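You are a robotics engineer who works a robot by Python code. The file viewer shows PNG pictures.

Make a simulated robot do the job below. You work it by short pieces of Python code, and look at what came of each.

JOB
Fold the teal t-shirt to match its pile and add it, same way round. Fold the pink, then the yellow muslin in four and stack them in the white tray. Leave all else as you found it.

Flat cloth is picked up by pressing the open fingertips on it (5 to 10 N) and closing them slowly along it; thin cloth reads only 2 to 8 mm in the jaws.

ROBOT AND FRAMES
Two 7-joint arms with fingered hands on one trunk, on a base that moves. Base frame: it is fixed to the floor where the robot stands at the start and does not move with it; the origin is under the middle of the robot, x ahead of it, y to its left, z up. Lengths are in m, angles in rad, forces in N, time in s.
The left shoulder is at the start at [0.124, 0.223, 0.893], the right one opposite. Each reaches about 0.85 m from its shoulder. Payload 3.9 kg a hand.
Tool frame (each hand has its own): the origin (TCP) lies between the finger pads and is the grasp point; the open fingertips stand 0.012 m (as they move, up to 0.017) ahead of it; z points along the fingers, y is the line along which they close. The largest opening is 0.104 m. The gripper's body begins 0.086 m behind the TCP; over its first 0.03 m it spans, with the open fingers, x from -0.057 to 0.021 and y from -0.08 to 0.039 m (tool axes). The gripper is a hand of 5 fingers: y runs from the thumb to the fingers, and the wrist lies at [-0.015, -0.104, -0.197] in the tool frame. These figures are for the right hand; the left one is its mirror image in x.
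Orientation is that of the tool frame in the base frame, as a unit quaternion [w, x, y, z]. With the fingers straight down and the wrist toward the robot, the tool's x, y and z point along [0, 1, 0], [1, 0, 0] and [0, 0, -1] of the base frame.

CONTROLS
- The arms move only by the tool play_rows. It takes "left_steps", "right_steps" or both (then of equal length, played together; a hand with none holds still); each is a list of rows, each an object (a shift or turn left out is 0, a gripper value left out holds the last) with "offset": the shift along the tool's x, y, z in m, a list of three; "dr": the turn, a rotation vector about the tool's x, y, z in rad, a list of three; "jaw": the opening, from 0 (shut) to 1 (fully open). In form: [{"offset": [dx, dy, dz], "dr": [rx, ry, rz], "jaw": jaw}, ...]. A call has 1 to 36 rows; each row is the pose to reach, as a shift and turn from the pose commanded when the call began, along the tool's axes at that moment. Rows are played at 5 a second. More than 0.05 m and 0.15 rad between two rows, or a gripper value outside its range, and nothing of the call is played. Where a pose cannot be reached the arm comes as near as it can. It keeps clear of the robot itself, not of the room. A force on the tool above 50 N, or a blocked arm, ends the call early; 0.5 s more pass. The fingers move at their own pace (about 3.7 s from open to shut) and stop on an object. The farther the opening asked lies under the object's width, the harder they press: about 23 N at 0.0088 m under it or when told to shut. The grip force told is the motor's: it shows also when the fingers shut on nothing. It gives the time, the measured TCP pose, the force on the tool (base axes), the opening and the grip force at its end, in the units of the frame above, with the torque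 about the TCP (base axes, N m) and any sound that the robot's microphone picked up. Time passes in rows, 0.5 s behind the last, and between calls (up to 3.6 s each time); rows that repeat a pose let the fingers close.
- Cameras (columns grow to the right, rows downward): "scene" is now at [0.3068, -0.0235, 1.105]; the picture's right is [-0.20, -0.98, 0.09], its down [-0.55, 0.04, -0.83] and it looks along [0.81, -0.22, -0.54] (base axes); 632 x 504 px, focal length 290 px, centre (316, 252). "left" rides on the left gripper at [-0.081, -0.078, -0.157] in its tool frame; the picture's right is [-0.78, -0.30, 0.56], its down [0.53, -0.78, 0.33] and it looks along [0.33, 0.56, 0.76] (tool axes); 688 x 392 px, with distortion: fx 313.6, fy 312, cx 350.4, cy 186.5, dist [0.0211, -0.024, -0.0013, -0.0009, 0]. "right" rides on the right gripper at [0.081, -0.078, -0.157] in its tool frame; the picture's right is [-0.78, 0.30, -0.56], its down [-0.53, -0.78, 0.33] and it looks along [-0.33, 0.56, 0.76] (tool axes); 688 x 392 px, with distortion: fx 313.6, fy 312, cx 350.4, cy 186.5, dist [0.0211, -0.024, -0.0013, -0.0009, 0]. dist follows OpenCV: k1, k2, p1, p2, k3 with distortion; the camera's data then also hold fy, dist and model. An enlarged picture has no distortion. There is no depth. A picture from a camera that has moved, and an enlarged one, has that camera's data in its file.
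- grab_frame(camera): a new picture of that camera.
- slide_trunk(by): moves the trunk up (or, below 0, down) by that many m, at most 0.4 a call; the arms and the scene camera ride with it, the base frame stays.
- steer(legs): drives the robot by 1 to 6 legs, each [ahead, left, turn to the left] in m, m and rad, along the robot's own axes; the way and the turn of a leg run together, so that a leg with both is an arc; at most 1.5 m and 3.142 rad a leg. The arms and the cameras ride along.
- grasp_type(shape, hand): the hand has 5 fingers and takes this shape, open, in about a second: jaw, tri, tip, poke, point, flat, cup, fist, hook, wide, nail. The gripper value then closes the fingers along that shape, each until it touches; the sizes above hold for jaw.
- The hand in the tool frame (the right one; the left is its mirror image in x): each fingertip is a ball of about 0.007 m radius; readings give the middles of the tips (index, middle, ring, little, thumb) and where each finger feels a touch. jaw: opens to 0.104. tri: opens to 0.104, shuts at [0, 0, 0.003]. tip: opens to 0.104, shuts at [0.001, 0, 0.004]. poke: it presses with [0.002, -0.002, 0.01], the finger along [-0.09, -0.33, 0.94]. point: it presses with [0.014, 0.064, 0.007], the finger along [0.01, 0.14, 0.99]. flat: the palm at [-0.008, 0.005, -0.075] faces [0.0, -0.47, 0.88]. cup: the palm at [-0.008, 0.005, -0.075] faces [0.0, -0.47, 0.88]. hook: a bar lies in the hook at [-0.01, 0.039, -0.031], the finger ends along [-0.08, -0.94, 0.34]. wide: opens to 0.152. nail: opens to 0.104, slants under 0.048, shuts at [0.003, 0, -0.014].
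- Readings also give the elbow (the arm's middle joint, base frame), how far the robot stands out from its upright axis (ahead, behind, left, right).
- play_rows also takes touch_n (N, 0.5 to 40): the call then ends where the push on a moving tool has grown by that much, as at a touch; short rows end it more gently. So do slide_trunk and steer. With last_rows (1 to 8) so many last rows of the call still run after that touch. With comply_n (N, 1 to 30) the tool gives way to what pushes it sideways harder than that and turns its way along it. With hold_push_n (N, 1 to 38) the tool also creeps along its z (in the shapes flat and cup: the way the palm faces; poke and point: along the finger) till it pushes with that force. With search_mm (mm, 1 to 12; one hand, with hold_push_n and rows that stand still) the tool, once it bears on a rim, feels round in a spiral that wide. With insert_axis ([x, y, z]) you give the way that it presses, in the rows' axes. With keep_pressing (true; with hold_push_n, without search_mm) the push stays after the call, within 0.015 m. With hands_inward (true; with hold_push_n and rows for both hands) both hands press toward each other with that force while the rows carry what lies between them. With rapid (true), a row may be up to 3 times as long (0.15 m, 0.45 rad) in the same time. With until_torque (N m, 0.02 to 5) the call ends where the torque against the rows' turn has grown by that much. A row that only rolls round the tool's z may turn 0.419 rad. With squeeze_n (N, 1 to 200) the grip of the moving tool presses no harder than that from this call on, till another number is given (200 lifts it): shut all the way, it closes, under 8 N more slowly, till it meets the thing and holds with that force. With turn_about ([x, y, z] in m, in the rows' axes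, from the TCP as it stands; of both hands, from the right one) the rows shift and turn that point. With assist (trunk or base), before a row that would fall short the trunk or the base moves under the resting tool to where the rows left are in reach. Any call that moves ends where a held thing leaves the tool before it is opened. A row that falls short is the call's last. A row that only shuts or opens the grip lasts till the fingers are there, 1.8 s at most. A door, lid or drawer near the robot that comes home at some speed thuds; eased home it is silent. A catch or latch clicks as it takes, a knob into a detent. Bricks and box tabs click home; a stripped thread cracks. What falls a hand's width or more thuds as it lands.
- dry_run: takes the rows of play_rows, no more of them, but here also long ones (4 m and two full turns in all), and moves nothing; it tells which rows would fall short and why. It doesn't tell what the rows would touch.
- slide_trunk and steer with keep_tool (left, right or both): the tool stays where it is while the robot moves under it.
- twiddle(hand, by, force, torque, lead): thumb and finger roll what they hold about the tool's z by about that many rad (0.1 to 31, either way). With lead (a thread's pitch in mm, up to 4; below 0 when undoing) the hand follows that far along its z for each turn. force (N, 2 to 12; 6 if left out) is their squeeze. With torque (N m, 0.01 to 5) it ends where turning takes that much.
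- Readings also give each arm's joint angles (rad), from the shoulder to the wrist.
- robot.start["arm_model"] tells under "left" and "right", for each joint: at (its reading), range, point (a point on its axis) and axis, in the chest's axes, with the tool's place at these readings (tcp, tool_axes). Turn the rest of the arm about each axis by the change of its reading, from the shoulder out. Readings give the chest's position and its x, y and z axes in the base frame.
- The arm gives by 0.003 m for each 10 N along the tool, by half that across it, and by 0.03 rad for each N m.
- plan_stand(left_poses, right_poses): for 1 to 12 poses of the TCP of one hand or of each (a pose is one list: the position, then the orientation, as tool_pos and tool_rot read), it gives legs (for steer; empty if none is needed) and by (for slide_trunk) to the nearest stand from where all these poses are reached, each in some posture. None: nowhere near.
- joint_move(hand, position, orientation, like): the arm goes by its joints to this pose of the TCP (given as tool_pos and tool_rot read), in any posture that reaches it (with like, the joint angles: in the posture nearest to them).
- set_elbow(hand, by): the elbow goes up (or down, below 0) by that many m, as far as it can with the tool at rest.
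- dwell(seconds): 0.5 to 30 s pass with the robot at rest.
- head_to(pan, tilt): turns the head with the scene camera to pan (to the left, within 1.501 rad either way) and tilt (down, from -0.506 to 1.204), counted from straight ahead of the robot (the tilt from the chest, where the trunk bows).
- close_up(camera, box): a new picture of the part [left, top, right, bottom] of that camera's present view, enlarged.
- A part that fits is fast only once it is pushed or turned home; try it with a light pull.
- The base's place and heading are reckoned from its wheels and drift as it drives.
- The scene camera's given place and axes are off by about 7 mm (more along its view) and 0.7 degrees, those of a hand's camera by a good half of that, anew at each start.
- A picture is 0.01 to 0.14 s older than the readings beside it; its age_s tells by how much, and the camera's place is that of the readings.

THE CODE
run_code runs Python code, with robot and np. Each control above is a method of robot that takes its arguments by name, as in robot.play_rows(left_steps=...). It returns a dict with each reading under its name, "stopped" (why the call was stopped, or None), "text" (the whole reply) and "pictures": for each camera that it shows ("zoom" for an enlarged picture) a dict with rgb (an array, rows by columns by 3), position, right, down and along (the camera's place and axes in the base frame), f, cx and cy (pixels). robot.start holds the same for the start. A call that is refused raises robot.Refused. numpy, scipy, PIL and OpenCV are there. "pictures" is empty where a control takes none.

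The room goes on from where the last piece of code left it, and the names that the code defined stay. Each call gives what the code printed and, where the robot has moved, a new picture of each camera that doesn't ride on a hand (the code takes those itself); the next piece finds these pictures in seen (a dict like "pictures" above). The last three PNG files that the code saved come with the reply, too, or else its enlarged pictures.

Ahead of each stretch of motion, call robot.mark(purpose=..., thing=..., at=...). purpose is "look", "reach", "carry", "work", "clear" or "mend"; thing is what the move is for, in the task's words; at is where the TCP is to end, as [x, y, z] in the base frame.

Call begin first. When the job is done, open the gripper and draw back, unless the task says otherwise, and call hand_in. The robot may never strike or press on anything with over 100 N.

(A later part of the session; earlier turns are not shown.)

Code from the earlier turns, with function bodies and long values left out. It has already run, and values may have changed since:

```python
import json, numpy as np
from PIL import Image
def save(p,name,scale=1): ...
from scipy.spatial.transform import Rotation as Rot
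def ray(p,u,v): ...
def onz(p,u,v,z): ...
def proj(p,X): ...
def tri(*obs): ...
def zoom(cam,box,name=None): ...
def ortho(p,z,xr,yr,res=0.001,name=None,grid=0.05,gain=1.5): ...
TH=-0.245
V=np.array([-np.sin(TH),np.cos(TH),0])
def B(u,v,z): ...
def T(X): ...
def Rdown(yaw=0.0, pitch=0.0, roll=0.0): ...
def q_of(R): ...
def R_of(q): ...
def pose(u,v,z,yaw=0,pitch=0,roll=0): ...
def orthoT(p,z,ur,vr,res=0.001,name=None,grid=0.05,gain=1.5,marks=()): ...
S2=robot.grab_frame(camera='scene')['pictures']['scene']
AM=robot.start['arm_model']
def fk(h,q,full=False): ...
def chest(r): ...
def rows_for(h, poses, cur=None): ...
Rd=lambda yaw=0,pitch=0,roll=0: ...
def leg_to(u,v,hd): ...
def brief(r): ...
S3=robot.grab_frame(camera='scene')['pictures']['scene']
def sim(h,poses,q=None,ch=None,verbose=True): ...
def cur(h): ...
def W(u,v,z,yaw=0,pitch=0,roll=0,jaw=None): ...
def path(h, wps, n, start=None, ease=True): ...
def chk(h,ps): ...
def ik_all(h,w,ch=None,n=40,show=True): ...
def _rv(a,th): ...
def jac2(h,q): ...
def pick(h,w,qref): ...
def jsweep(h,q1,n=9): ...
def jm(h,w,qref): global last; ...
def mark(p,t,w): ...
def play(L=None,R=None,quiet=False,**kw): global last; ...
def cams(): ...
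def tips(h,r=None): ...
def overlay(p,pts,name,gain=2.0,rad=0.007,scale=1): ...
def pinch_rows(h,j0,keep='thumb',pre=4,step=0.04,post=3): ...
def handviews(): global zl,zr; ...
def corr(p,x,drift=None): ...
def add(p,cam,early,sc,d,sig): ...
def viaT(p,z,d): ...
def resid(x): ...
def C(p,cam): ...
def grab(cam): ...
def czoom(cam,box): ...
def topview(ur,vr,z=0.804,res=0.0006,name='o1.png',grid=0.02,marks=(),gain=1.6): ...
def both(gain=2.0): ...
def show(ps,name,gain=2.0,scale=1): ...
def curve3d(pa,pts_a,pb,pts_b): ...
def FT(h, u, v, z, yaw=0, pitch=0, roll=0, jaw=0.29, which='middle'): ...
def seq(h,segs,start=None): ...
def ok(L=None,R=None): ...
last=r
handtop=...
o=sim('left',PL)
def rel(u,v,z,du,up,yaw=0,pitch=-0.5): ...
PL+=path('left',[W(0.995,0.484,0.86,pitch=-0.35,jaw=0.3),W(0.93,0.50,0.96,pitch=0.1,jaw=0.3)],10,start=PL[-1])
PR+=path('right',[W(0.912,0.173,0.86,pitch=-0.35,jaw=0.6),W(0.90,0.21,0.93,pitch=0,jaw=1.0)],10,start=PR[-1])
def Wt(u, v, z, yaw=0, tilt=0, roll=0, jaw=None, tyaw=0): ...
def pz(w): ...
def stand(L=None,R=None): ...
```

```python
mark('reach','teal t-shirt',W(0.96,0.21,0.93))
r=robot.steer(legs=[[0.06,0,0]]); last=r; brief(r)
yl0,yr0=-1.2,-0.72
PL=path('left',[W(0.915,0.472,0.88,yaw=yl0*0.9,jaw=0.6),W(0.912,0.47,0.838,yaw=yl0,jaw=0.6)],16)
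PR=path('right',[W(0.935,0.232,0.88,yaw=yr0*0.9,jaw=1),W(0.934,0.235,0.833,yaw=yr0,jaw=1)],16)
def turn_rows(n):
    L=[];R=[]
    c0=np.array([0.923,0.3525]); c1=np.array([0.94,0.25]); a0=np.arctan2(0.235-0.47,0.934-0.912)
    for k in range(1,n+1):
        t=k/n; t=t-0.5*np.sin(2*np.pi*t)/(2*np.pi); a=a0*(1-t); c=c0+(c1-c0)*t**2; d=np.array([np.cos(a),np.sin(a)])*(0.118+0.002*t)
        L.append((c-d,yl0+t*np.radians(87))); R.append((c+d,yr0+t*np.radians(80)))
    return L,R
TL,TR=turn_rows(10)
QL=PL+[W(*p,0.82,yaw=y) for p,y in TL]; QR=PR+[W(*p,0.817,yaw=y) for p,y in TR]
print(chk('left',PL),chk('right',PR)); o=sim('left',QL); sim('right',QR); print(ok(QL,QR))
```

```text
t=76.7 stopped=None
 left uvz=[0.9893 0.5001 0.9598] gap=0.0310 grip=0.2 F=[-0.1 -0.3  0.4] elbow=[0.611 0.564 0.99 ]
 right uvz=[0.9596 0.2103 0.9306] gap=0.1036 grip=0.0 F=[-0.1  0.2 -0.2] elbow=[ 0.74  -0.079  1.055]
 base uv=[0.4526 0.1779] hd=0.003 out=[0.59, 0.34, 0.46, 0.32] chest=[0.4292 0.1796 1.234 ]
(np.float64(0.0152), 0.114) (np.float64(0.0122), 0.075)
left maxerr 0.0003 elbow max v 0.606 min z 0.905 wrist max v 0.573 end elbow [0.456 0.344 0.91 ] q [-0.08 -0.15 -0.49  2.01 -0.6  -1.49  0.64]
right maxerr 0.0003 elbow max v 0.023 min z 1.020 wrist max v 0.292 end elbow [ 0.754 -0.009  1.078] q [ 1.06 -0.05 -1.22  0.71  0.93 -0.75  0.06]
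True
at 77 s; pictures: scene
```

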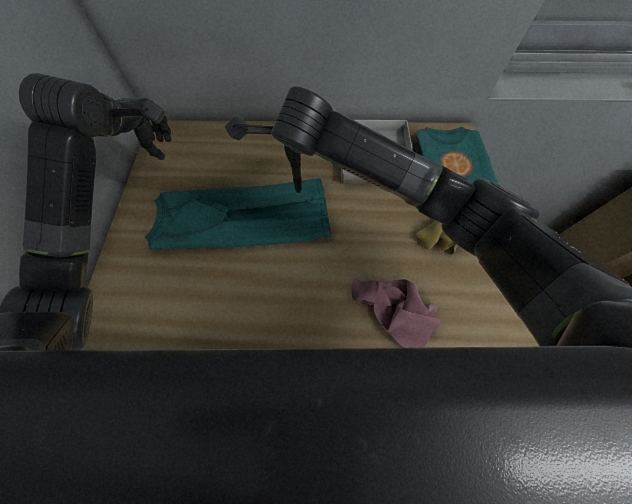

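```python
wl=W(0.912,0.47,0.89,yaw=yl0)
res=ik_all('left',wl,show=False,n=60); q0=np.array(last['left_joint angles'])
cand=[a for a in res if 0.50<a[1][1]<0.55 and a[1][2]<1.05 and a[0]>0.3]; cand.sort(key=lambda a:np.linalg.norm(a[2]-q0)); m,E,q=cand[0]; print(m,E,q); jsweep('left',q,5)
mark('reach','teal t-shirt',wl)
r=robot.joint_move(hand='left',position=[float(a) for a in wl[0]],orientation=q_of(wl[1]),like=[float(a) for a in q]); last=r; brief(r)
PL=path('left',[W(0.912,0.47,0.838,yaw=yl0,jaw=0.6)],10)
PR=path('right',[W(0.935,0.232,0.88,yaw=yr0*0.9,jaw=1),W(0.934,0.235,0.833,yaw=yr0,jaw=1)],10)
print(chk('right',PR))
mark('reach','teal t-shirt',PL[-1]); play(PL,PR)
PL=[W(0.912,0.47,z,yaw=yl0) for z in(0.832,0.827,0.823,0.82,0.818)]; PR=[W(0.934,0.235,z,yaw=yr0) for z in(0.828,0.824,0.821,0.819,0.817)]
play(PL,PR,touch_n=2); both()
```

```text
Traceback (most recent call last):
  File "code34", line 4, in <module>
    cand=[a for a in res if 0.50<a[1][1]<0.55 and a[1][2]<1.05 and a[0]>0.3]; cand.sort(key=lambda a:np.linalg.norm(a[2]-q0)); m,E,q=cand[0]; print(m,E,q); jsweep('left',q,5)
                                                                                                                                     ~~~~^^^
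IndexError: list index out of range
at 77 s; pictures: none, as the robot has not moved
```

```python
def swivel(h,w,q0=None,ch=None,step=0.06,n=40):
    # walk the arm's self-motion both ways from the solution nearest to q0
    c,C_=chest(last) if ch is None else ch
    pc=C_.T@(w[0]-c); Rc=C_.T@w[1]; rg=np.array(AM[h]['range'])
    def solve(q):
        for it in range(80):
            P,Rt,J=jac2(h,q); e=np.r_[pc-P,0.3*Rot.from_matrix(Rc@Rt.T).as_rotvec()]; J[3:]*=0.3
            if np.linalg.norm(e)<3e-4: return q,J
            dq=J.T@np.linalg.solve(J@J.T+2e-4*np.eye(6),e); q=q+dq*min(1,0.15/np.abs(dq).max())
        return None,None
    qs,J=solve(np.array(last[h+'_joint angles'] if q0 is None else q0,float)); out=[]
    if qs is None: return out
    for sg in(1,-1):
        q=qs.copy(); prev=sg*np.linalg.svd(J)[2][-1]; lst=[]
        for k in range(n):
            q,J2=solve(q+step*prev)
            if q is None: break
            nv=np.linalg.svd(J2)[2][-1]; prev=nv*np.sign(nv@prev)
            lst.append((float(np.minimum(q-rg[:,0],rg[:,1]-q).min()),T(c+C_@fk(h,q,True)[2][3]),q.copy()))
        out=out+lst if sg==1 else lst[::-1]+out
    return out
sw=swivel('left',wl)
for m,E,q in sw[::5]: print('%.2f'%m,E.round(3),q.round(2))
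```

```text
-0.13 [0.702 0.345 1.013] [ 0.79 -0.23  0.91  1.56 -0.11 -2.14 -1.85]
-0.14 [0.686 0.368 0.992] [ 0.7  -0.15  0.77  1.56  0.08 -2.14 -1.71]
-0.11 [0.67  0.394 0.976] [ 0.63 -0.07  0.64  1.56  0.28 -2.12 -1.56]
-0.07 [0.654 0.425 0.965] [ 0.56  0.03  0.51  1.55  0.47 -2.07 -1.42]
0.01 [0.638 0.459 0.959] [ 0.51  0.15  0.37  1.55  0.66 -2.   -1.3 ]
0.10 [0.624 0.497 0.96 ] [ 0.47  0.27  0.24  1.55  0.83 -1.9  -1.18]
0.22 [0.611 0.536 0.97 ] [ 0.45  0.41  0.09  1.55  1.   -1.79 -1.09]
0.35 [0.602 0.574 0.987] [ 0.44  0.55 -0.06  1.55  1.15 -1.65 -1.02]
0.52 [0.596 0.614 1.017] [ 0.48  0.71 -0.26  1.55  1.32 -1.48 -0.96]
0.66 [0.596 0.641 1.047] [ 0.54  0.84 -0.45  1.55  1.45 -1.35 -0.93]
0.79 [0.598 0.66  1.077] [ 0.64  0.94 -0.65  1.55  1.57 -1.22 -0.92]
0.90 [0.603 0.673 1.105] [ 0.76  1.01 -0.86  1.55  1.67 -1.11 -0.93]
0.96 [0.608 0.681 1.13 ] [ 0.9   1.06 -1.08  1.55  1.77 -1.02 -0.95]
0.96 [0.614 0.685 1.153] [ 1.06  1.09 -1.3   1.55  1.87 -0.93 -0.97]
0.90 [0.621 0.687 1.174] [ 1.21  1.1  -1.53  1.55  1.96 -0.86 -1.  ]
0.80 [0.628 0.686 1.195] [ 1.37  1.1  -1.74  1.55  2.06 -0.79 -1.05]
at 77 s; pictures: none, as the robot has not moved
```

```python
yl0=-0.8
def turn_rows(n):
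    L=[];R=[]
    pl=np.array([0.913,0.455]); pr=np.array([0.934,0.235]); c0=(pl+pr)/2; c1=np.array([0.945,0.25]); d0=pr-pl; a0=np.arctan2(d0[1],d0[0]); h0=np.linalg.norm(d0)/2
    for k in range(1,n+1):
        t=k/n; t=t-0.5*np.sin(2*np.pi*t)/(2*np.pi); a=a0*(1-t); c=c0+(c1-c0)*t**2; d=np.array([np.cos(a),np.sin(a)])*(h0+0.002*t)
        L.append((c-d,yl0+t*np.radians(87))); R.append((c+d,yr0+t*np.radians(80)))
    return L,R
PL=path('left',[W(0.92,0.455,0.89,yaw=yl0*0.6,jaw=0.6),W(0.913,0.455,0.838,yaw=yl0,jaw=0.6)],12)
PR=path('right',[W(0.935,0.232,0.88,yaw=yr0*0.7,jaw=1),W(0.934,0.235,0.833,yaw=yr0,jaw=1)],12)
TL,TR=turn_rows(10)
QL=PL+[W(*p,0.82,yaw=y) for p,y in TL]; QR=PR+[W(*p,0.817,yaw=y) for p,y in TR]
print(chk('left',PL),chk('right',PR)); o=sim('left',QL); print(o[11])
if ok(QL,QR) and max(a[1][1] for a in o)<0.575:
    mark('reach','teal t-shirt',PL[-1]); play(PL,PR)
    PL=[W(0.913,0.455,z,yaw=yl0) for z in(0.832,0.827,0.823,0.82,0.818)]; PR=[W(0.934,0.235,z,yaw=yr0) for z in(0.828,0.824,0.821,0.819,0.817)]
    play(PL,PR,touch_n=2); both()
```

```text
(np.float64(0.0204), 0.1) (np.float64(0.0133), 0.089)
left maxerr 0.0002 elbow max v 0.593 min z 0.905 wrist max v 0.540 end elbow [0.485 0.314 0.918] q [ 0.01 -0.24 -0.5   1.86 -0.81 -1.65  1.  ]
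(np.float64(0.00022702809301052067), array([0.5574, 0.5926, 0.9805]), array([0.8508, 0.5405, 1.0352]), array([ 0.283 ,  0.6275, -0.1953,  1.6664,  1.0263, -1.2612, -0.5963]))
at 77 s; pictures: scene
```

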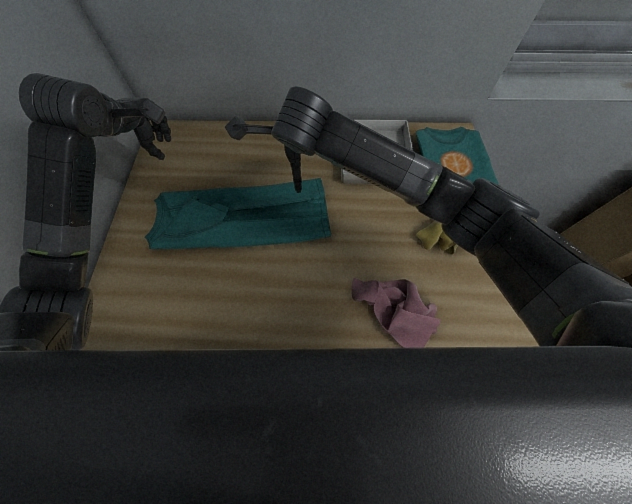

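```python
mark('reach','teal t-shirt',PL[-1]); play(PL[:7],PR[:7])
if T(last['left_elbow'])[1]<0.6:
    PL=PL[7:]+[W(0.913,0.455,z,yaw=yl0) for z in(0.832,0.827,0.823,0.82,0.818)]; PR=PR[7:]+[W(0.934,0.235,z,yaw=yr0) for z in(0.828,0.824,0.821,0.819,0.817)]
    play(PL,PR,touch_n=2.5); both()
```

```text
t=78.6 stopped=None
 left uvz=[0.9189 0.4545 0.8883] gap=0.0608 grip=0.0 F=[ 0.1  0.1 -0.3] elbow=[0.559 0.586 0.979]
 right uvz=[0.9356 0.2308 0.8884] gap=0.1036 grip=0.1 F=[-0.3  0.1 -0.1] elbow=[ 0.722 -0.015  1.03 ]
 base uv=[0.4524 0.1778] hd=0.003 out=[0.55, 0.34, 0.48, 0.28] chest=[0.4277 0.1803 1.234 ]
  left joints allow a turn about the tool's z of: [3.142, -2.269]
  right joints allow a turn about the tool's z of: [1.222, -2.967]
t=82.4 stopped=None
 left uvz=[0.9125 0.455  0.8185] gap=0.0610 grip=0.0 F=[0.1 0.2 2.1] elbow=[0.554 0.586 0.978]
 right uvz=[0.9335 0.2347 0.8169] gap=0.1036 grip=0.1 F=[0.1 0.3 0.6] elbow=[0.741 0.01  1.062]
 base uv=[0.4524 0.1778] hd=0.003 out=[0.54, 0.34, 0.48, 0.28] chest=[0.4276 0.1801 1.2339]
  left joints allow a turn about the tool's z of: [2.618, -1.745]
  right joints allow a turn about the tool's z of: [0.524, -1.745]
at 83 s; pictures: scene, b.png
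```

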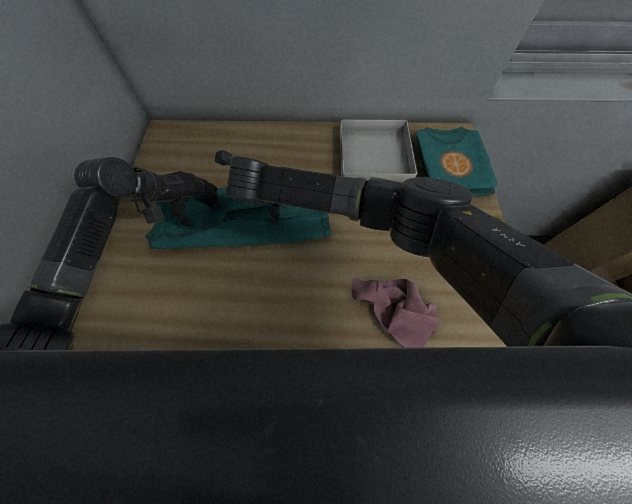

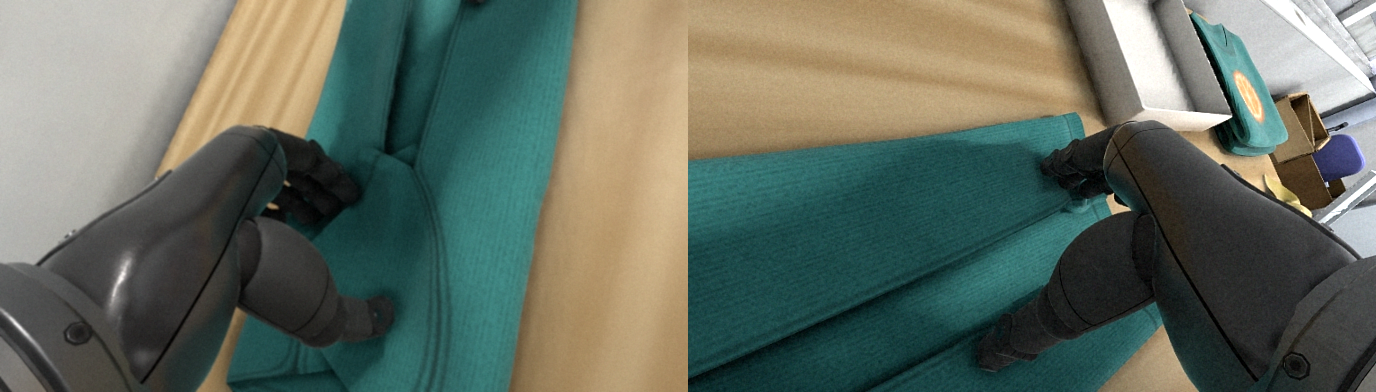

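```python
TL,TR=turn_rows(26)
def turnpart(a,b,pre=0):
    zl_=last['left_tool_pos'][2]; zr_=last['right_tool_pos'][2]
    L=[(*cur('left'),None)]*pre+[W(*p,zl_,yaw=y) for p,y in TL[a:b]]; R=[(*cur('right'),None)]*pre+[W(*p,zr_,yaw=y) for p,y in TR[a:b]]
    mark('work','teal t-shirt',L[-1]); return play(L,R,hold_push_n=2.5)
turnpart(0,10,2); both(); topview((0.66,1.2),(0.05,0.66));
```

```text
t=85.7 stopped=None
 left uvz=[0.8643 0.4275 0.8182] gap=0.0614 grip=0.1 F=[0.8 0.5 2.4] elbow=[0.484 0.55  0.942]
 right uvz=[0.9866 0.2415 0.8155] gap=0.1030 grip=0.1 F=[-0.8 -0.3  1.7] elbow=[ 0.753 -0.016  1.076]
 base uv=[0.4524 0.1778] hd=0.003 out=[0.6, 0.34, 0.44, 0.28] chest=[0.427  0.1793 1.2339]
  left joints allow a turn about the tool's z of: [3.491, -1.571]
  right joints allow a turn about the tool's z of: [0.698, -1.222]
at 86 s; pictures: scene, b.png, o1.png
```

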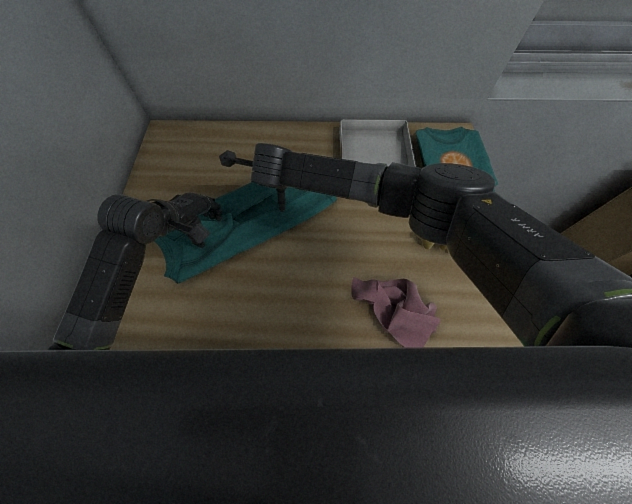

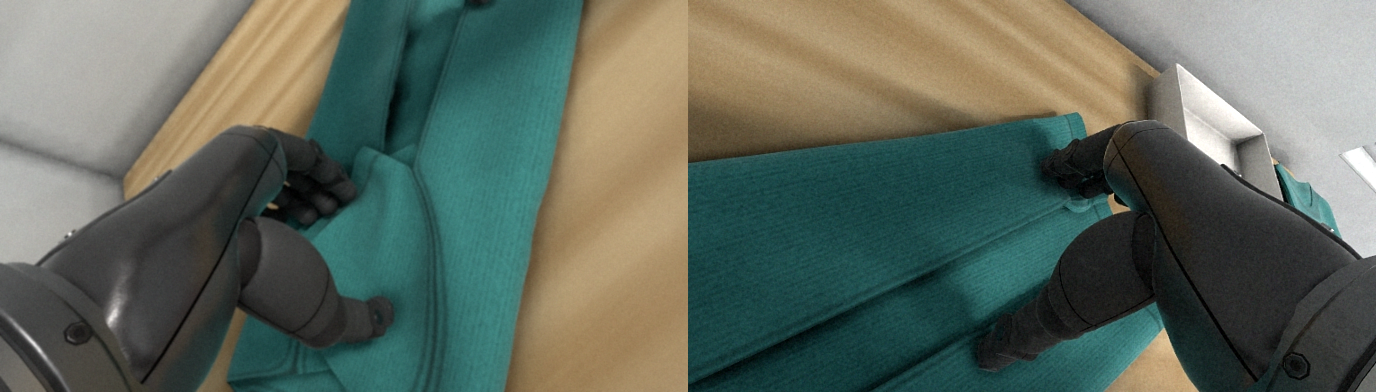

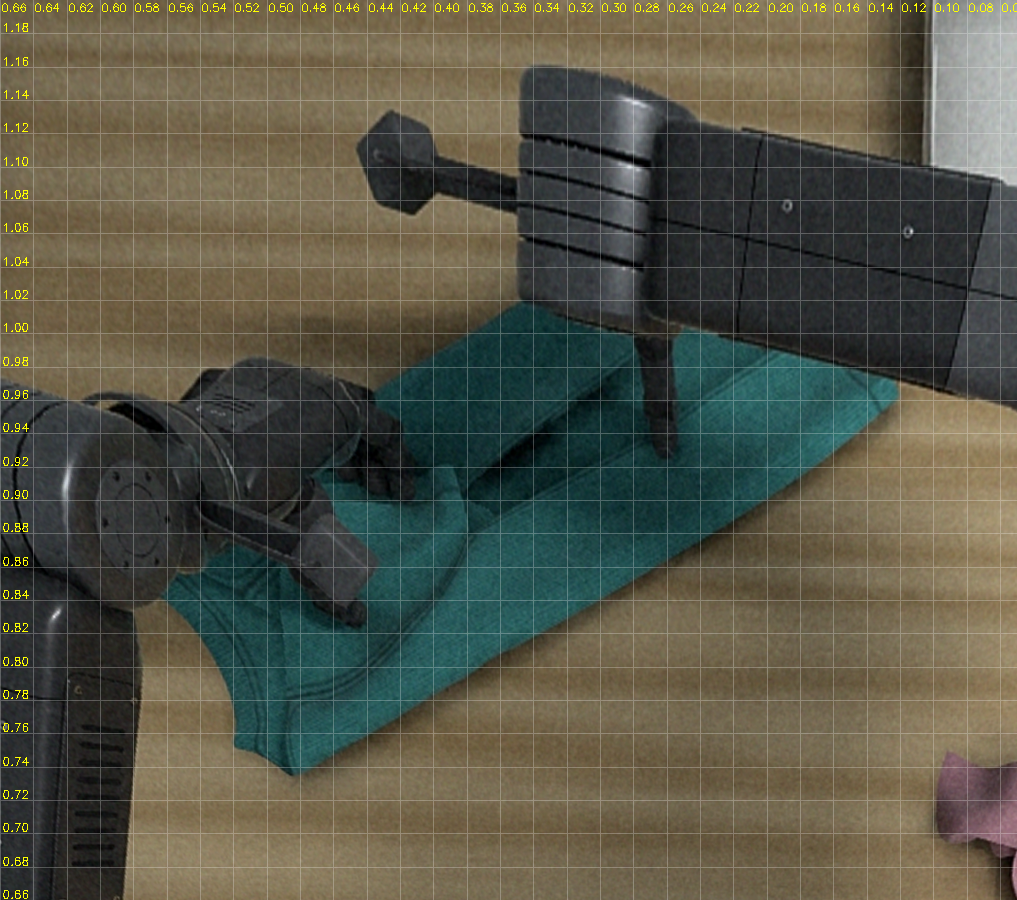

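```python
turnpart(10,26); both(); topview((0.62,1.22),(0.05,0.5));
```

```text
t=88.8 stopped=stopped in row 13 (right hand): the arm was blocked; the commanded pose is now the measured one
 left uvz=[0.83   0.2964 0.8181] gap=0.0416 grip=0.7 F=[ 0.1 -0.5  1.7] elbow=[0.465 0.351 0.91 ]
 right uvz=[1.0519 0.2506 0.8166] gap=0.1038 grip=0.0 F=[-0.8 -0.   0.8] elbow=[ 0.764 -0.023  1.096]
 base uv=[0.4524 0.1778] hd=0.003 out=[0.68, 0.34, 0.28, 0.28] chest=[0.4273 0.178  1.2339]
  left joints allow a turn about the tool's z of: [3.84, 0.0]
  right joints allow a turn about the tool's z of: [0.873, -0.349]
  the left forearm leant on something, up to 32 N: 
  stops so far: 1
  stopped in row 13 (right hand): the arm was blocked; the commanded pose is now the measured one
at 89 s; pictures: scene, b.png, o1.png
```

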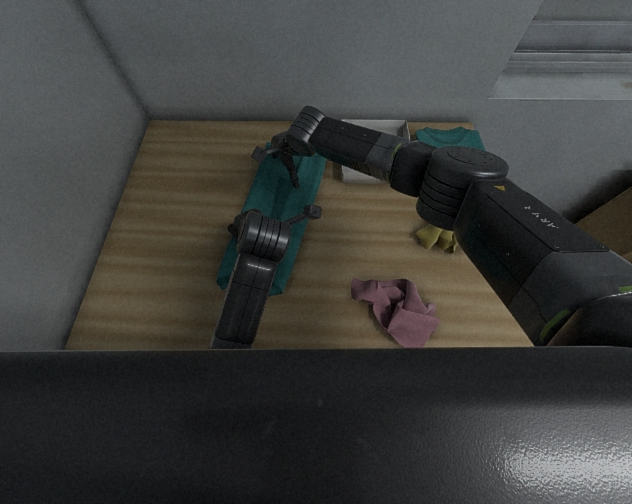

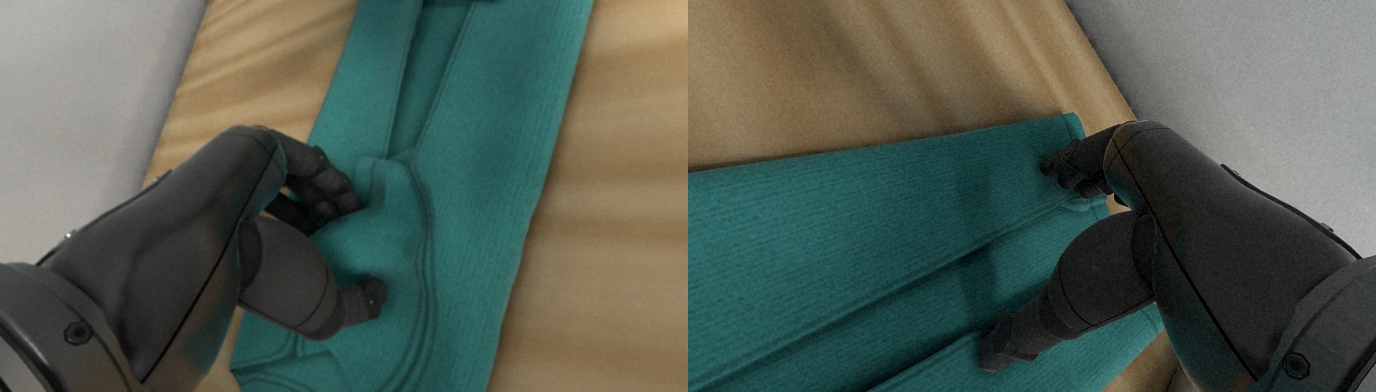

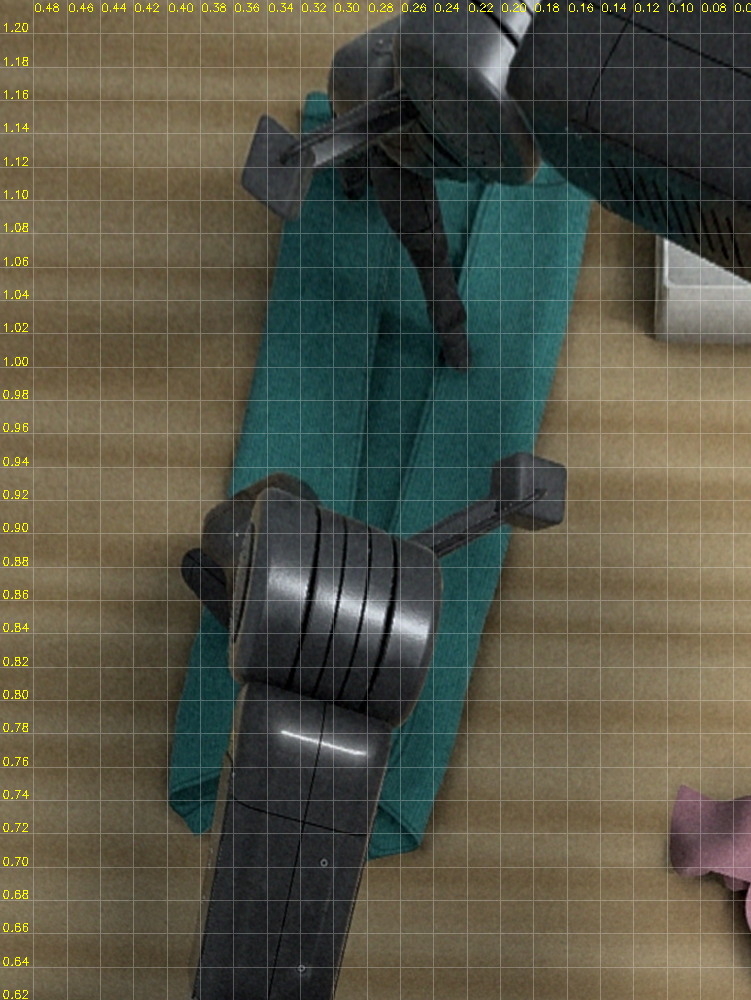

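```python
print(last['text'].split('head pan')[1]); print(last['left_joint angles'],last['left_fingertips'])
def yaw_of(h):
    y=T(cur(h)[1][:,1]); return float(np.arctan2(y[1],y[0]))
yl,yr=yaw_of('left'),yaw_of('right'); print(yl,yr)
PL=path('left',[W(0.83,0.299,0.845,yaw=yl),W(0.835,0.35,0.89,yaw=0.1,jaw=0.35),W(0.84,0.44,0.92,yaw=-0.55,jaw=0.35)],14)
PR=path('right',[W(1.051,0.25,0.845,yaw=yr),W(1.0,0.2,0.90,yaw=yr,jaw=0.35),W(0.88,0.12,0.93,yaw=0.35,jaw=0.35)],14)
print(chk('left',PL),chk('right',PR)); o=sim('left',PL); print([a[1].round(2) for a in o[::3]]); sim('right',PR)
if ok(PL,PR):
    mark('clear','teal t-shirt',PL[-1]); play(PL,PR); topview((0.62,1.22),(0.05,0.5));
```

```text
, tilt: [-0.002, 1.098]
stops so far: 1
stopped in row 13 (right hand): the arm was blocked; the commanded pose is now the measured one
[-0.054, -0.129, -0.405, 2.004, -0.639, -1.541, 0.764] [[-0.006, 0.0276, 0.0036], [0.0114, 0.0268, 0.0037], [0.0275, 0.0214, 0.0], [0.0436, 0.0239, -0.0121], [-0.0001, -0.0292, 0.0026]]
0.531584181472601 0.5031857757321345
(np.float64(0.019), 0.124) (np.float64(0.0303), 0.029)
left maxerr 0.0000 elbow max v 0.529 min z 0.906 wrist max v 0.507 end elbow [0.518 0.529 0.935] q [ 0.12  0.39  0.14  2.16  0.74 -1.67 -0.32]
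[array([0.47, 0.35, 0.91]), array([0.48, 0.37, 0.91]), array([0.5 , 0.43, 0.91]), array([0.51, 0.49, 0.92]), array([0.52, 0.52, 0.93])]
right maxerr 0.0003 elbow max v -0.025 min z 1.101 wrist max v 0.187 end elbow [ 0.719 -0.225  1.131] q [ 1.18  0.65 -1.48  2.07  0.64 -1.28  1.14]
t=92.8 stopped=None
 left uvz=[0.8393 0.4404 0.9185] gap=0.0338 grip=0.0 F=[0.2 0.1 0.1] elbow=[0.505 0.626 0.999]
 right uvz=[0.8794 0.1208 0.9301] gap=0.0366 grip=0.0 F=[0. 0. 0.] elbow=[ 0.719 -0.226  1.128]
 base uv=[0.4524 0.1778] hd=0.003 out=[0.49, 0.34, 0.53, 0.47] chest=[0.4271 0.1788 1.2337]
  left joints allow a turn about the tool's z of: [3.491, -1.745]
  right joints allow a turn about the tool's z of: [1.92, -3.84]
  the left forearm leant on something, up to 19 N: 
  stops so far: 1
at 93 s; pictures: scene, o1.png
```

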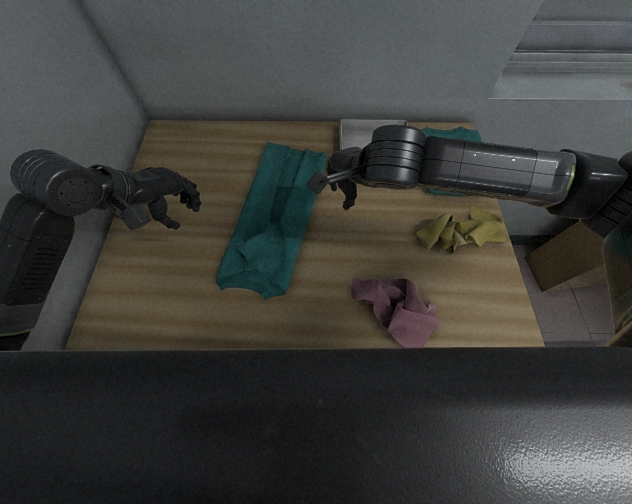

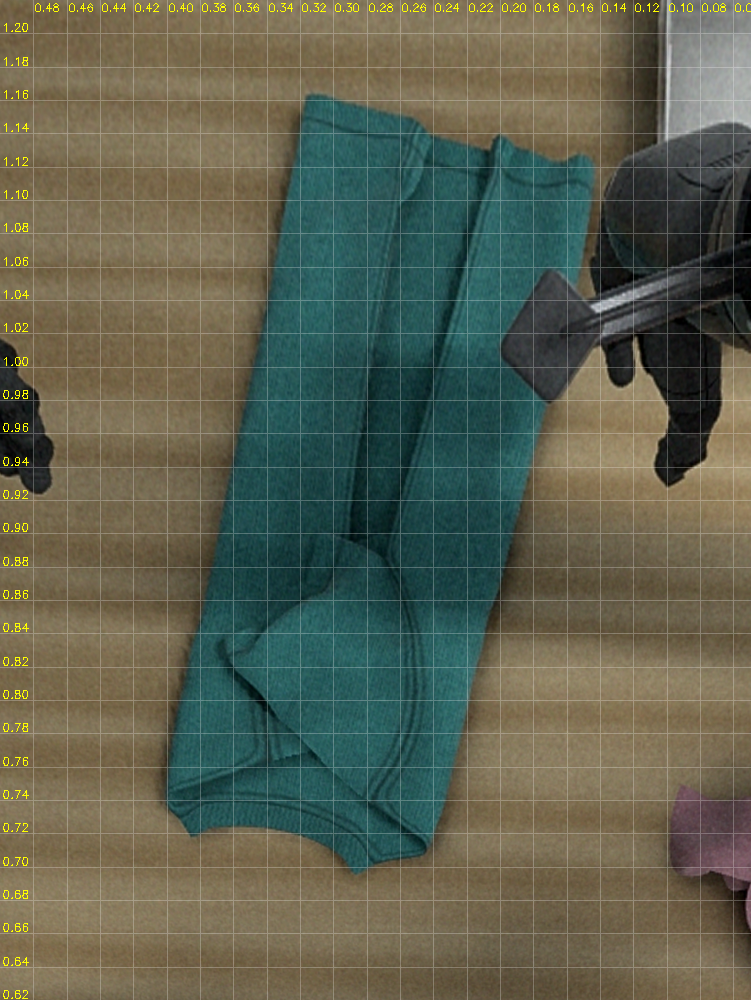

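```python
robot.mark(purpose='mend',thing='teal t-shirt',at=last['left_tool_pos'])
r=robot.set_elbow(hand='left',by=-0.055); last=r; brief(r); print(r['left_joint angles'])
s=C(S2,'scene')
# wall from the baseboard in the earlier picture
for a in [(118,500),(160,432),(205,330),(228,262)]: print(T(onz(s,*a,0.0)))
for a in [(114,497),(152,418),(192,330)]: print('top',[T(onz(s,*a,z))[1].round(3) for z in(0.06,0.08,0.1)])
sn=grab('scene'); print('corner',[T(onz(sn,147,119,z)) for z in(0.80,)], tri((sn,100,33),(C(S3,'scene'),96,35)))
save(czoom('scene',[40,0,240,160]),'z1.png')
```

```text
t=93.8 stopped=None
 left uvz=[0.84   0.4393 0.9183] gap=0.0338 grip=0.1 F=[-0.1  0.1  0. ] elbow=[0.513 0.541 0.941]
 right uvz=[0.8795 0.1202 0.9299] gap=0.0366 grip=0.0 F=[-0.3 -0.1 -0.2] elbow=[ 0.719 -0.226  1.128]
 base uv=[0.4524 0.1778] hd=0.003 out=[0.49, 0.34, 0.43, 0.47] chest=[0.4272 0.178  1.234 ]
  stops so far: 1
[0.101, 0.431, 0.127, 2.161, 0.766, -1.63, -0.291]
[-0.0366  0.7443  0.    ]
[0.1922 0.6941 0.    ]
[0.6607 0.6825 0.    ]
[ 1.1171  0.7146 -0.    ]
top [np.float64(0.733), np.float64(0.722), np.float64(0.712)]
top [np.float64(0.723), np.float64(0.713), np.float64(0.702)]
top [np.float64(0.719), np.float64(0.709), np.float64(0.699)]
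corner [array([1.2657, 0.6868, 0.8   ])] (array([1.458 , 0.3699, 1.0057]), [0.0015, 0.0015])
at 94 s; pictures: scene, z1.png
```

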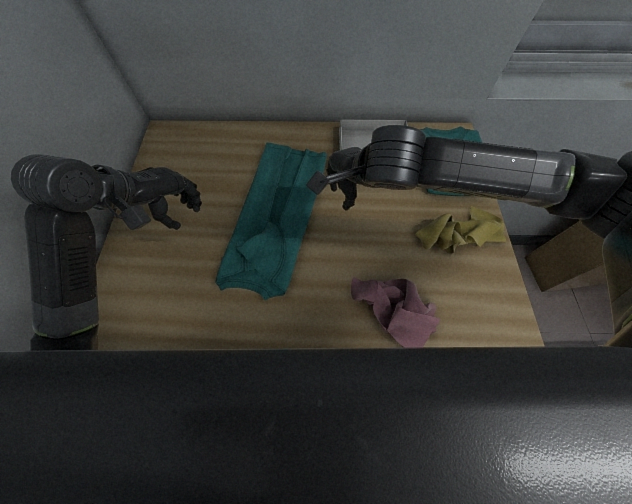

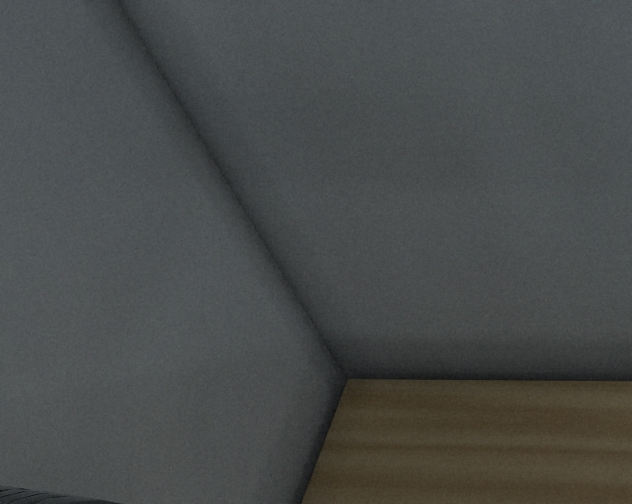

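```python
AX=-0.217; A_=np.array([np.cos(AX),np.sin(AX)]); B_=np.array([-A_[1],A_[0]])
YL,YR=AX-0.62,AX+0.62
def dirv(y): return np.array([np.cos(y),np.sin(y)])
cl=np.array([0.727,0.393]); cr=np.array([0.7065,0.252])
gl=cl+dirv(YL)*0.016; gr=cr+dirv(YR)*0.016; print(gl,gr)
mark('reach','teal t-shirt',W(0.77,0.44,0.918))
r=robot.steer(legs=[[-0.07,0,0]]); last=r; brief(r)
PL=path('left',[W(*gl,0.855,yaw=YL,roll=-0.08,jaw=0.29)],9)
PR=path('right',[W(0.74,0.22,0.89,yaw=YR,roll=0.06,jaw=0.29),W(*gr,0.855,yaw=YR,roll=0.08,jaw=0.29)],9)
print(chk('left',PL),chk('right',PR)); o=sim('left',PL); sim('right',PR)
if ok(PL,PR):
    mark('reach','teal t-shirt',PL[-1]); play(PL,PR)
    Image.fromarray(np.hstack([handtop('left',z=0.807)[:530],handtop('right',z=0.807)[:530]])).save('h.png'); both()
```

```text
[0.7377 0.3811] [0.7212 0.2583]
t=95.5 stopped=None
 left uvz=[0.7692 0.4392 0.9183] gap=0.0338 grip=0.0 F=[-0.1  0.2 -0.3] elbow=[0.442 0.54  0.941]
 right uvz=[0.8095 0.1199 0.9302] gap=0.0368 grip=0.1 F=[-0.   0.4 -0.4] elbow=[ 0.65  -0.227  1.128]
 base uv=[0.3833 0.1803] hd=0.003 out=[0.49, 0.34, 0.43, 0.47] chest=[0.3571 0.1776 1.234 ]
  stops so far: 1
(np.float64(0.0151), 0.049) (np.float64(0.0298), 0.018)
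left maxerr 0.0002 elbow max v 0.540 min z 0.930 wrist max v 0.506 end elbow [0.416 0.526 0.93 ] q [ 0.01  0.39  0.    2.07  0.86 -1.53 -0.52]
right maxerr 0.0002 elbow max v -0.113 min z 1.052 wrist max v 0.189 end elbow [ 0.66  -0.113  1.052] q [ 0.98  0.27 -1.62  1.97  0.35 -1.37  1.38]
t=97.9 stopped=None
 left uvz=[0.7378 0.3818 0.8548] gap=0.0316 grip=0.1 F=[-0.1  0.3  0. ] elbow=[0.417 0.529 0.933]
 right uvz=[0.7217 0.259  0.8548] gap=0.0280 grip=0.1 F=[ 0.1 -0.4  0.1] elbow=[ 0.661 -0.112  1.049]
 base uv=[0.3835 0.1802] hd=0.003 out=[0.42, 0.34, 0.42, 0.34] chest=[0.3574 0.1782 1.2336]
  left joints allow a turn about the tool's z of: [3.316, -1.396]
  right joints allow a turn about the tool's z of: [0.873, -1.047]
  stops so far: 1
at 98 s; pictures: scene, h.png, b.png
```

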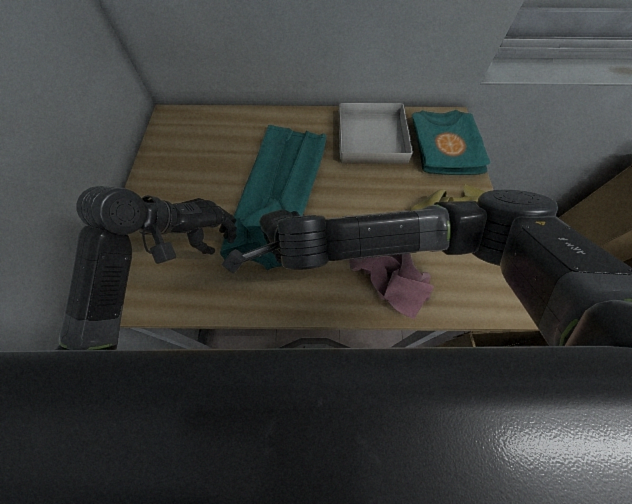

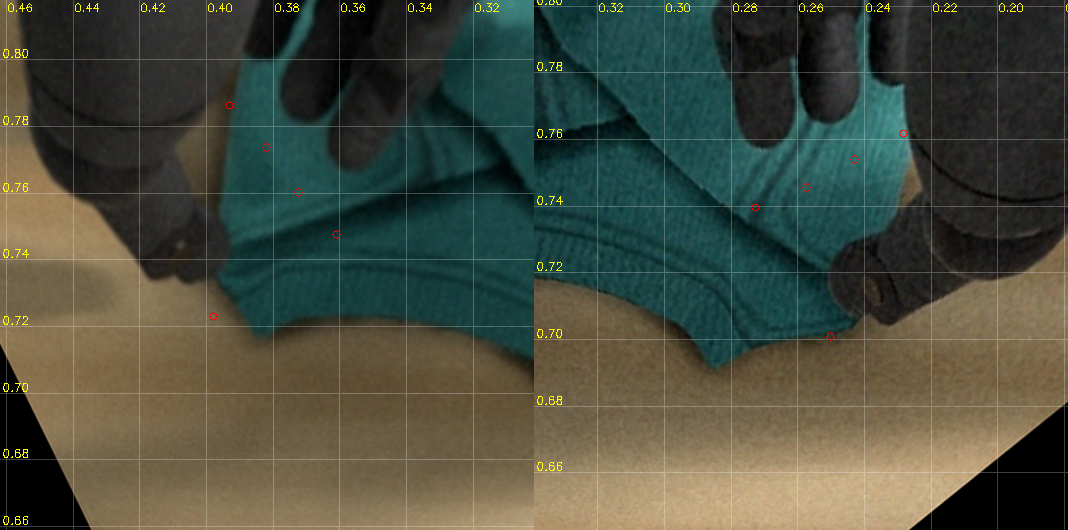

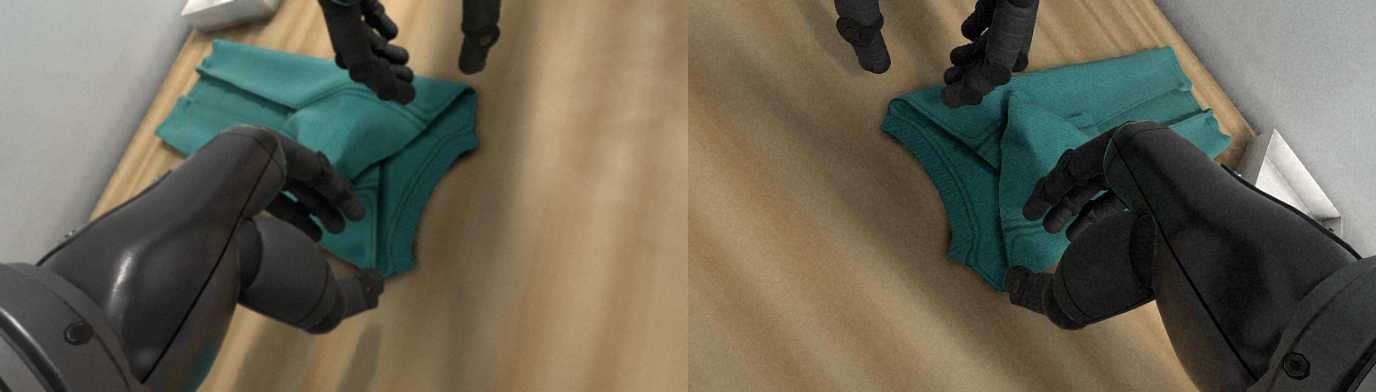

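```python
gl=np.array([0.7385,0.3815]); gr=np.array([0.7147,0.2545])
zz=(0.843,0.833,0.826,0.821,0.817,0.814,0.811)
PL=[W(*gl,z,yaw=YL,roll=-0.08) for z in zz]; PR=[W(*gr,z,yaw=YR,roll=0.08) for z in zz]
mark('reach','teal t-shirt',W(*gl,0.816)); play(PL,PR,touch_n=3)
PL=pinch_rows('left',0.29,keep='fingers',pre=4,post=2); PR=pinch_rows('right',0.29,keep='fingers',pre=4,post=2)
mark('work','teal t-shirt',PL[-1]); r=play(PL,PR,hold_push_n=7)
print(r['left_fingertips'],r['right_fingertips'])
handviews(); both()
```

```text
t=100.6 stopped=stopped in row 7 (right hand): the force on the tool changed by as much as was asked; the commanded pose now lies on the row's line, as far along as the tool got
 left uvz=[0.7382 0.3805 0.8168] gap=0.0312 grip=0.1 F=[-0.5 -0.1  2. ] elbow=[0.403 0.519 0.929]
 right uvz=[0.7144 0.2542 0.8169] gap=0.0288 grip=0.1 F=[-0.2  0.   1.5] elbow=[ 0.648 -0.117  1.034]
 base uv=[0.3835 0.1802] hd=0.003 out=[0.42, 0.34, 0.41, 0.35] chest=[0.3569 0.178  1.2345]
  left joints allow a turn about the tool's z of: [3.316, -1.222]
  right joints allow a turn about the tool's z of: [1.047, -1.047]
  stops so far: 1
  stopped in row 7 (right hand): the force on the tool changed by as much as was asked; the commanded pose now lies on the row's line, as far along as the tool got
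t=103.6 stopped=None
 left uvz=[0.7475 0.3702 0.8159] gap=0.0000 grip=15.8 F=[ 0.9 -1.2  7.5] elbow=[0.412 0.513 0.927]
 right uvz=[0.7266 0.2607 0.8157] gap=0.0000 grip=13.4 F=[2.2 0.8 7.7] elbow=[ 0.65  -0.112  1.035]
 base uv=[0.3835 0.1802] hd=0.003 out=[0.43, 0.34, 0.4, 0.34] chest=[0.3566 0.1775 1.2345]
  left_mean force: [0.59, -1.06, 7.8]
  right_mean force: [1.72, -0.1, 7.11]
  left joints allow a turn about the tool's z of: [3.142, -1.222]
  right joints allow a turn about the tool's z of: [1.92, -1.047]
  stops so far: 1
[[-0.0068, 0.0044, 0.0037], [0.0109, 0.0043, 0.0043], [0.0278, 0.0018, 0.0003], [0.0425, 0.0018, -0.0119], [0.0, -0.0069, 0.0041]] [[0.0061, 0.0035, 0.0037], [-0.0111, 0.0022, 0.004], [-0.0286, 0.0008, 0.0016], [-0.0438, 0.002, -0.0122], [-0.0003, -0.0068, 0.0044]]
at 104 s; pictures: scene, h.png, b.png
```

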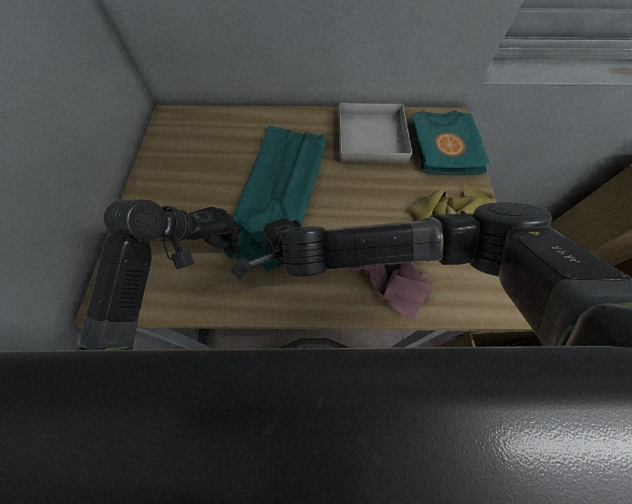

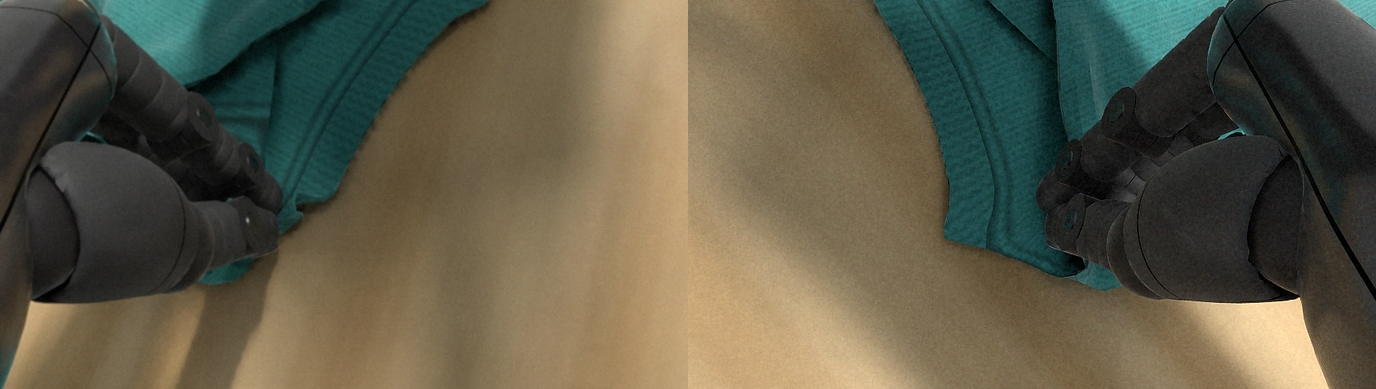

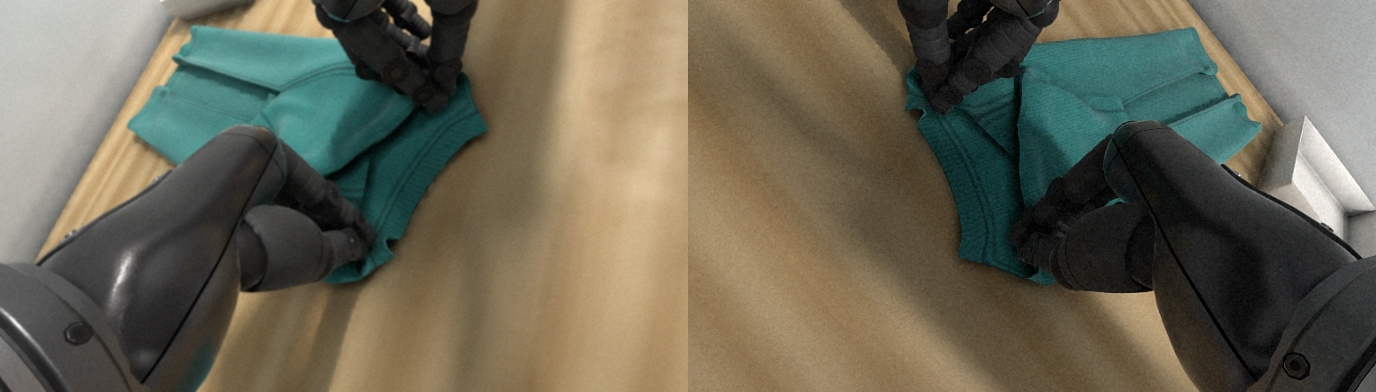

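```python
def shift(h,d,n,jaw=None):
    p,R=cur(h); return [(p+B(*d)*k/n,R,jaw) for k in range(1,n+1)]
PL=shift('left',(0.001,0,0.028),4); PR=shift('right',(0.001,0,0.028),4)
mark('work','teal t-shirt',PL[-1]); r=play(PL,PR); print(r['left_fingertips'],r['right_fingertips'])
handviews(); both()
```

```text
t=105.5 stopped=None
 left uvz=[0.7478 0.3708 0.8402] gap=0.0000 grip=11.5 F=[-0.   0.1  0.1] elbow=[0.422 0.519 0.93 ]
 right uvz=[0.727  0.2593 0.8397] gap=0.0000 grip=23.7 F=[-0.2 -0.  -0.2] elbow=[ 0.655 -0.114  1.043]
 base uv=[0.3835 0.1802] hd=0.003 out=[0.43, 0.34, 0.41, 0.35] chest=[0.3573 0.1782 1.2345]
  left joints allow a turn about the tool's z of: [3.316, -1.396]
  right joints allow a turn about the tool's z of: [1.92, -1.047]
  stops so far: 1
[[-0.0062, 0.0064, 0.0048], [0.0108, 0.0011, 0.0029], [0.0267, 0.0028, -0.0004], [0.0433, 0.0049, -0.0119], [0.0006, -0.0046, 0.003]] [[0.007, 0.0015, 0.0044], [-0.0099, 0.0045, 0.0031], [-0.0281, -0.0016, 0.0014], [-0.0438, 0.002, -0.0122], [-0.0001, -0.0015, 0.0024]]
at 106 s; pictures: scene, h.png, b.png
```

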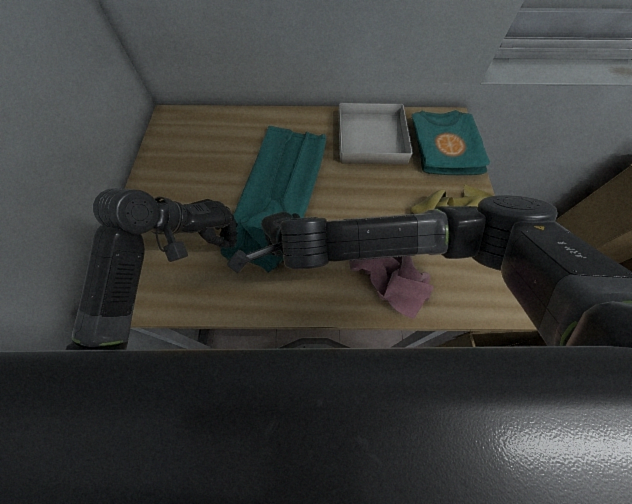

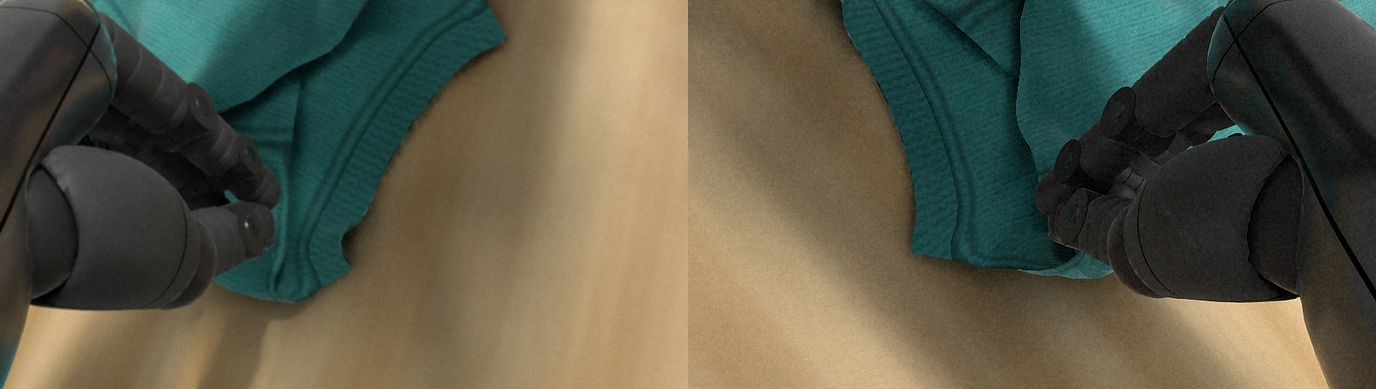

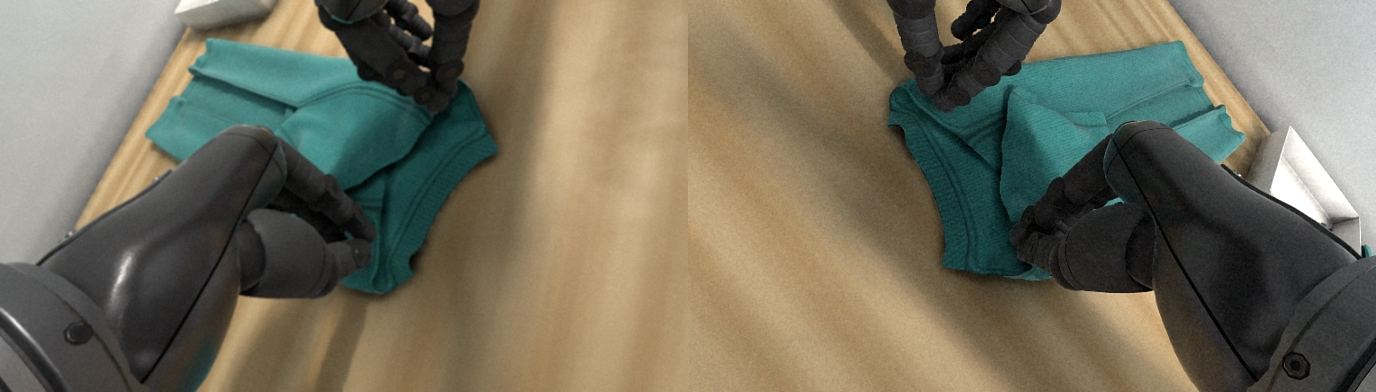

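```python
a1=czoom('left',[370,40,530,170]); a2=czoom('right',[170,40,330,170]); show([a1,a2],'h.png',2.5)
Image.fromarray(np.hstack([handtop('left',z=0.807)[:530],handtop('right',z=0.807,c=T(last['left_tool_pos']),marks=[T(t) for t in tips('left')])[:530]])).save('t.png')
```

```text
at 106 s; pictures: h.png, t.png
```

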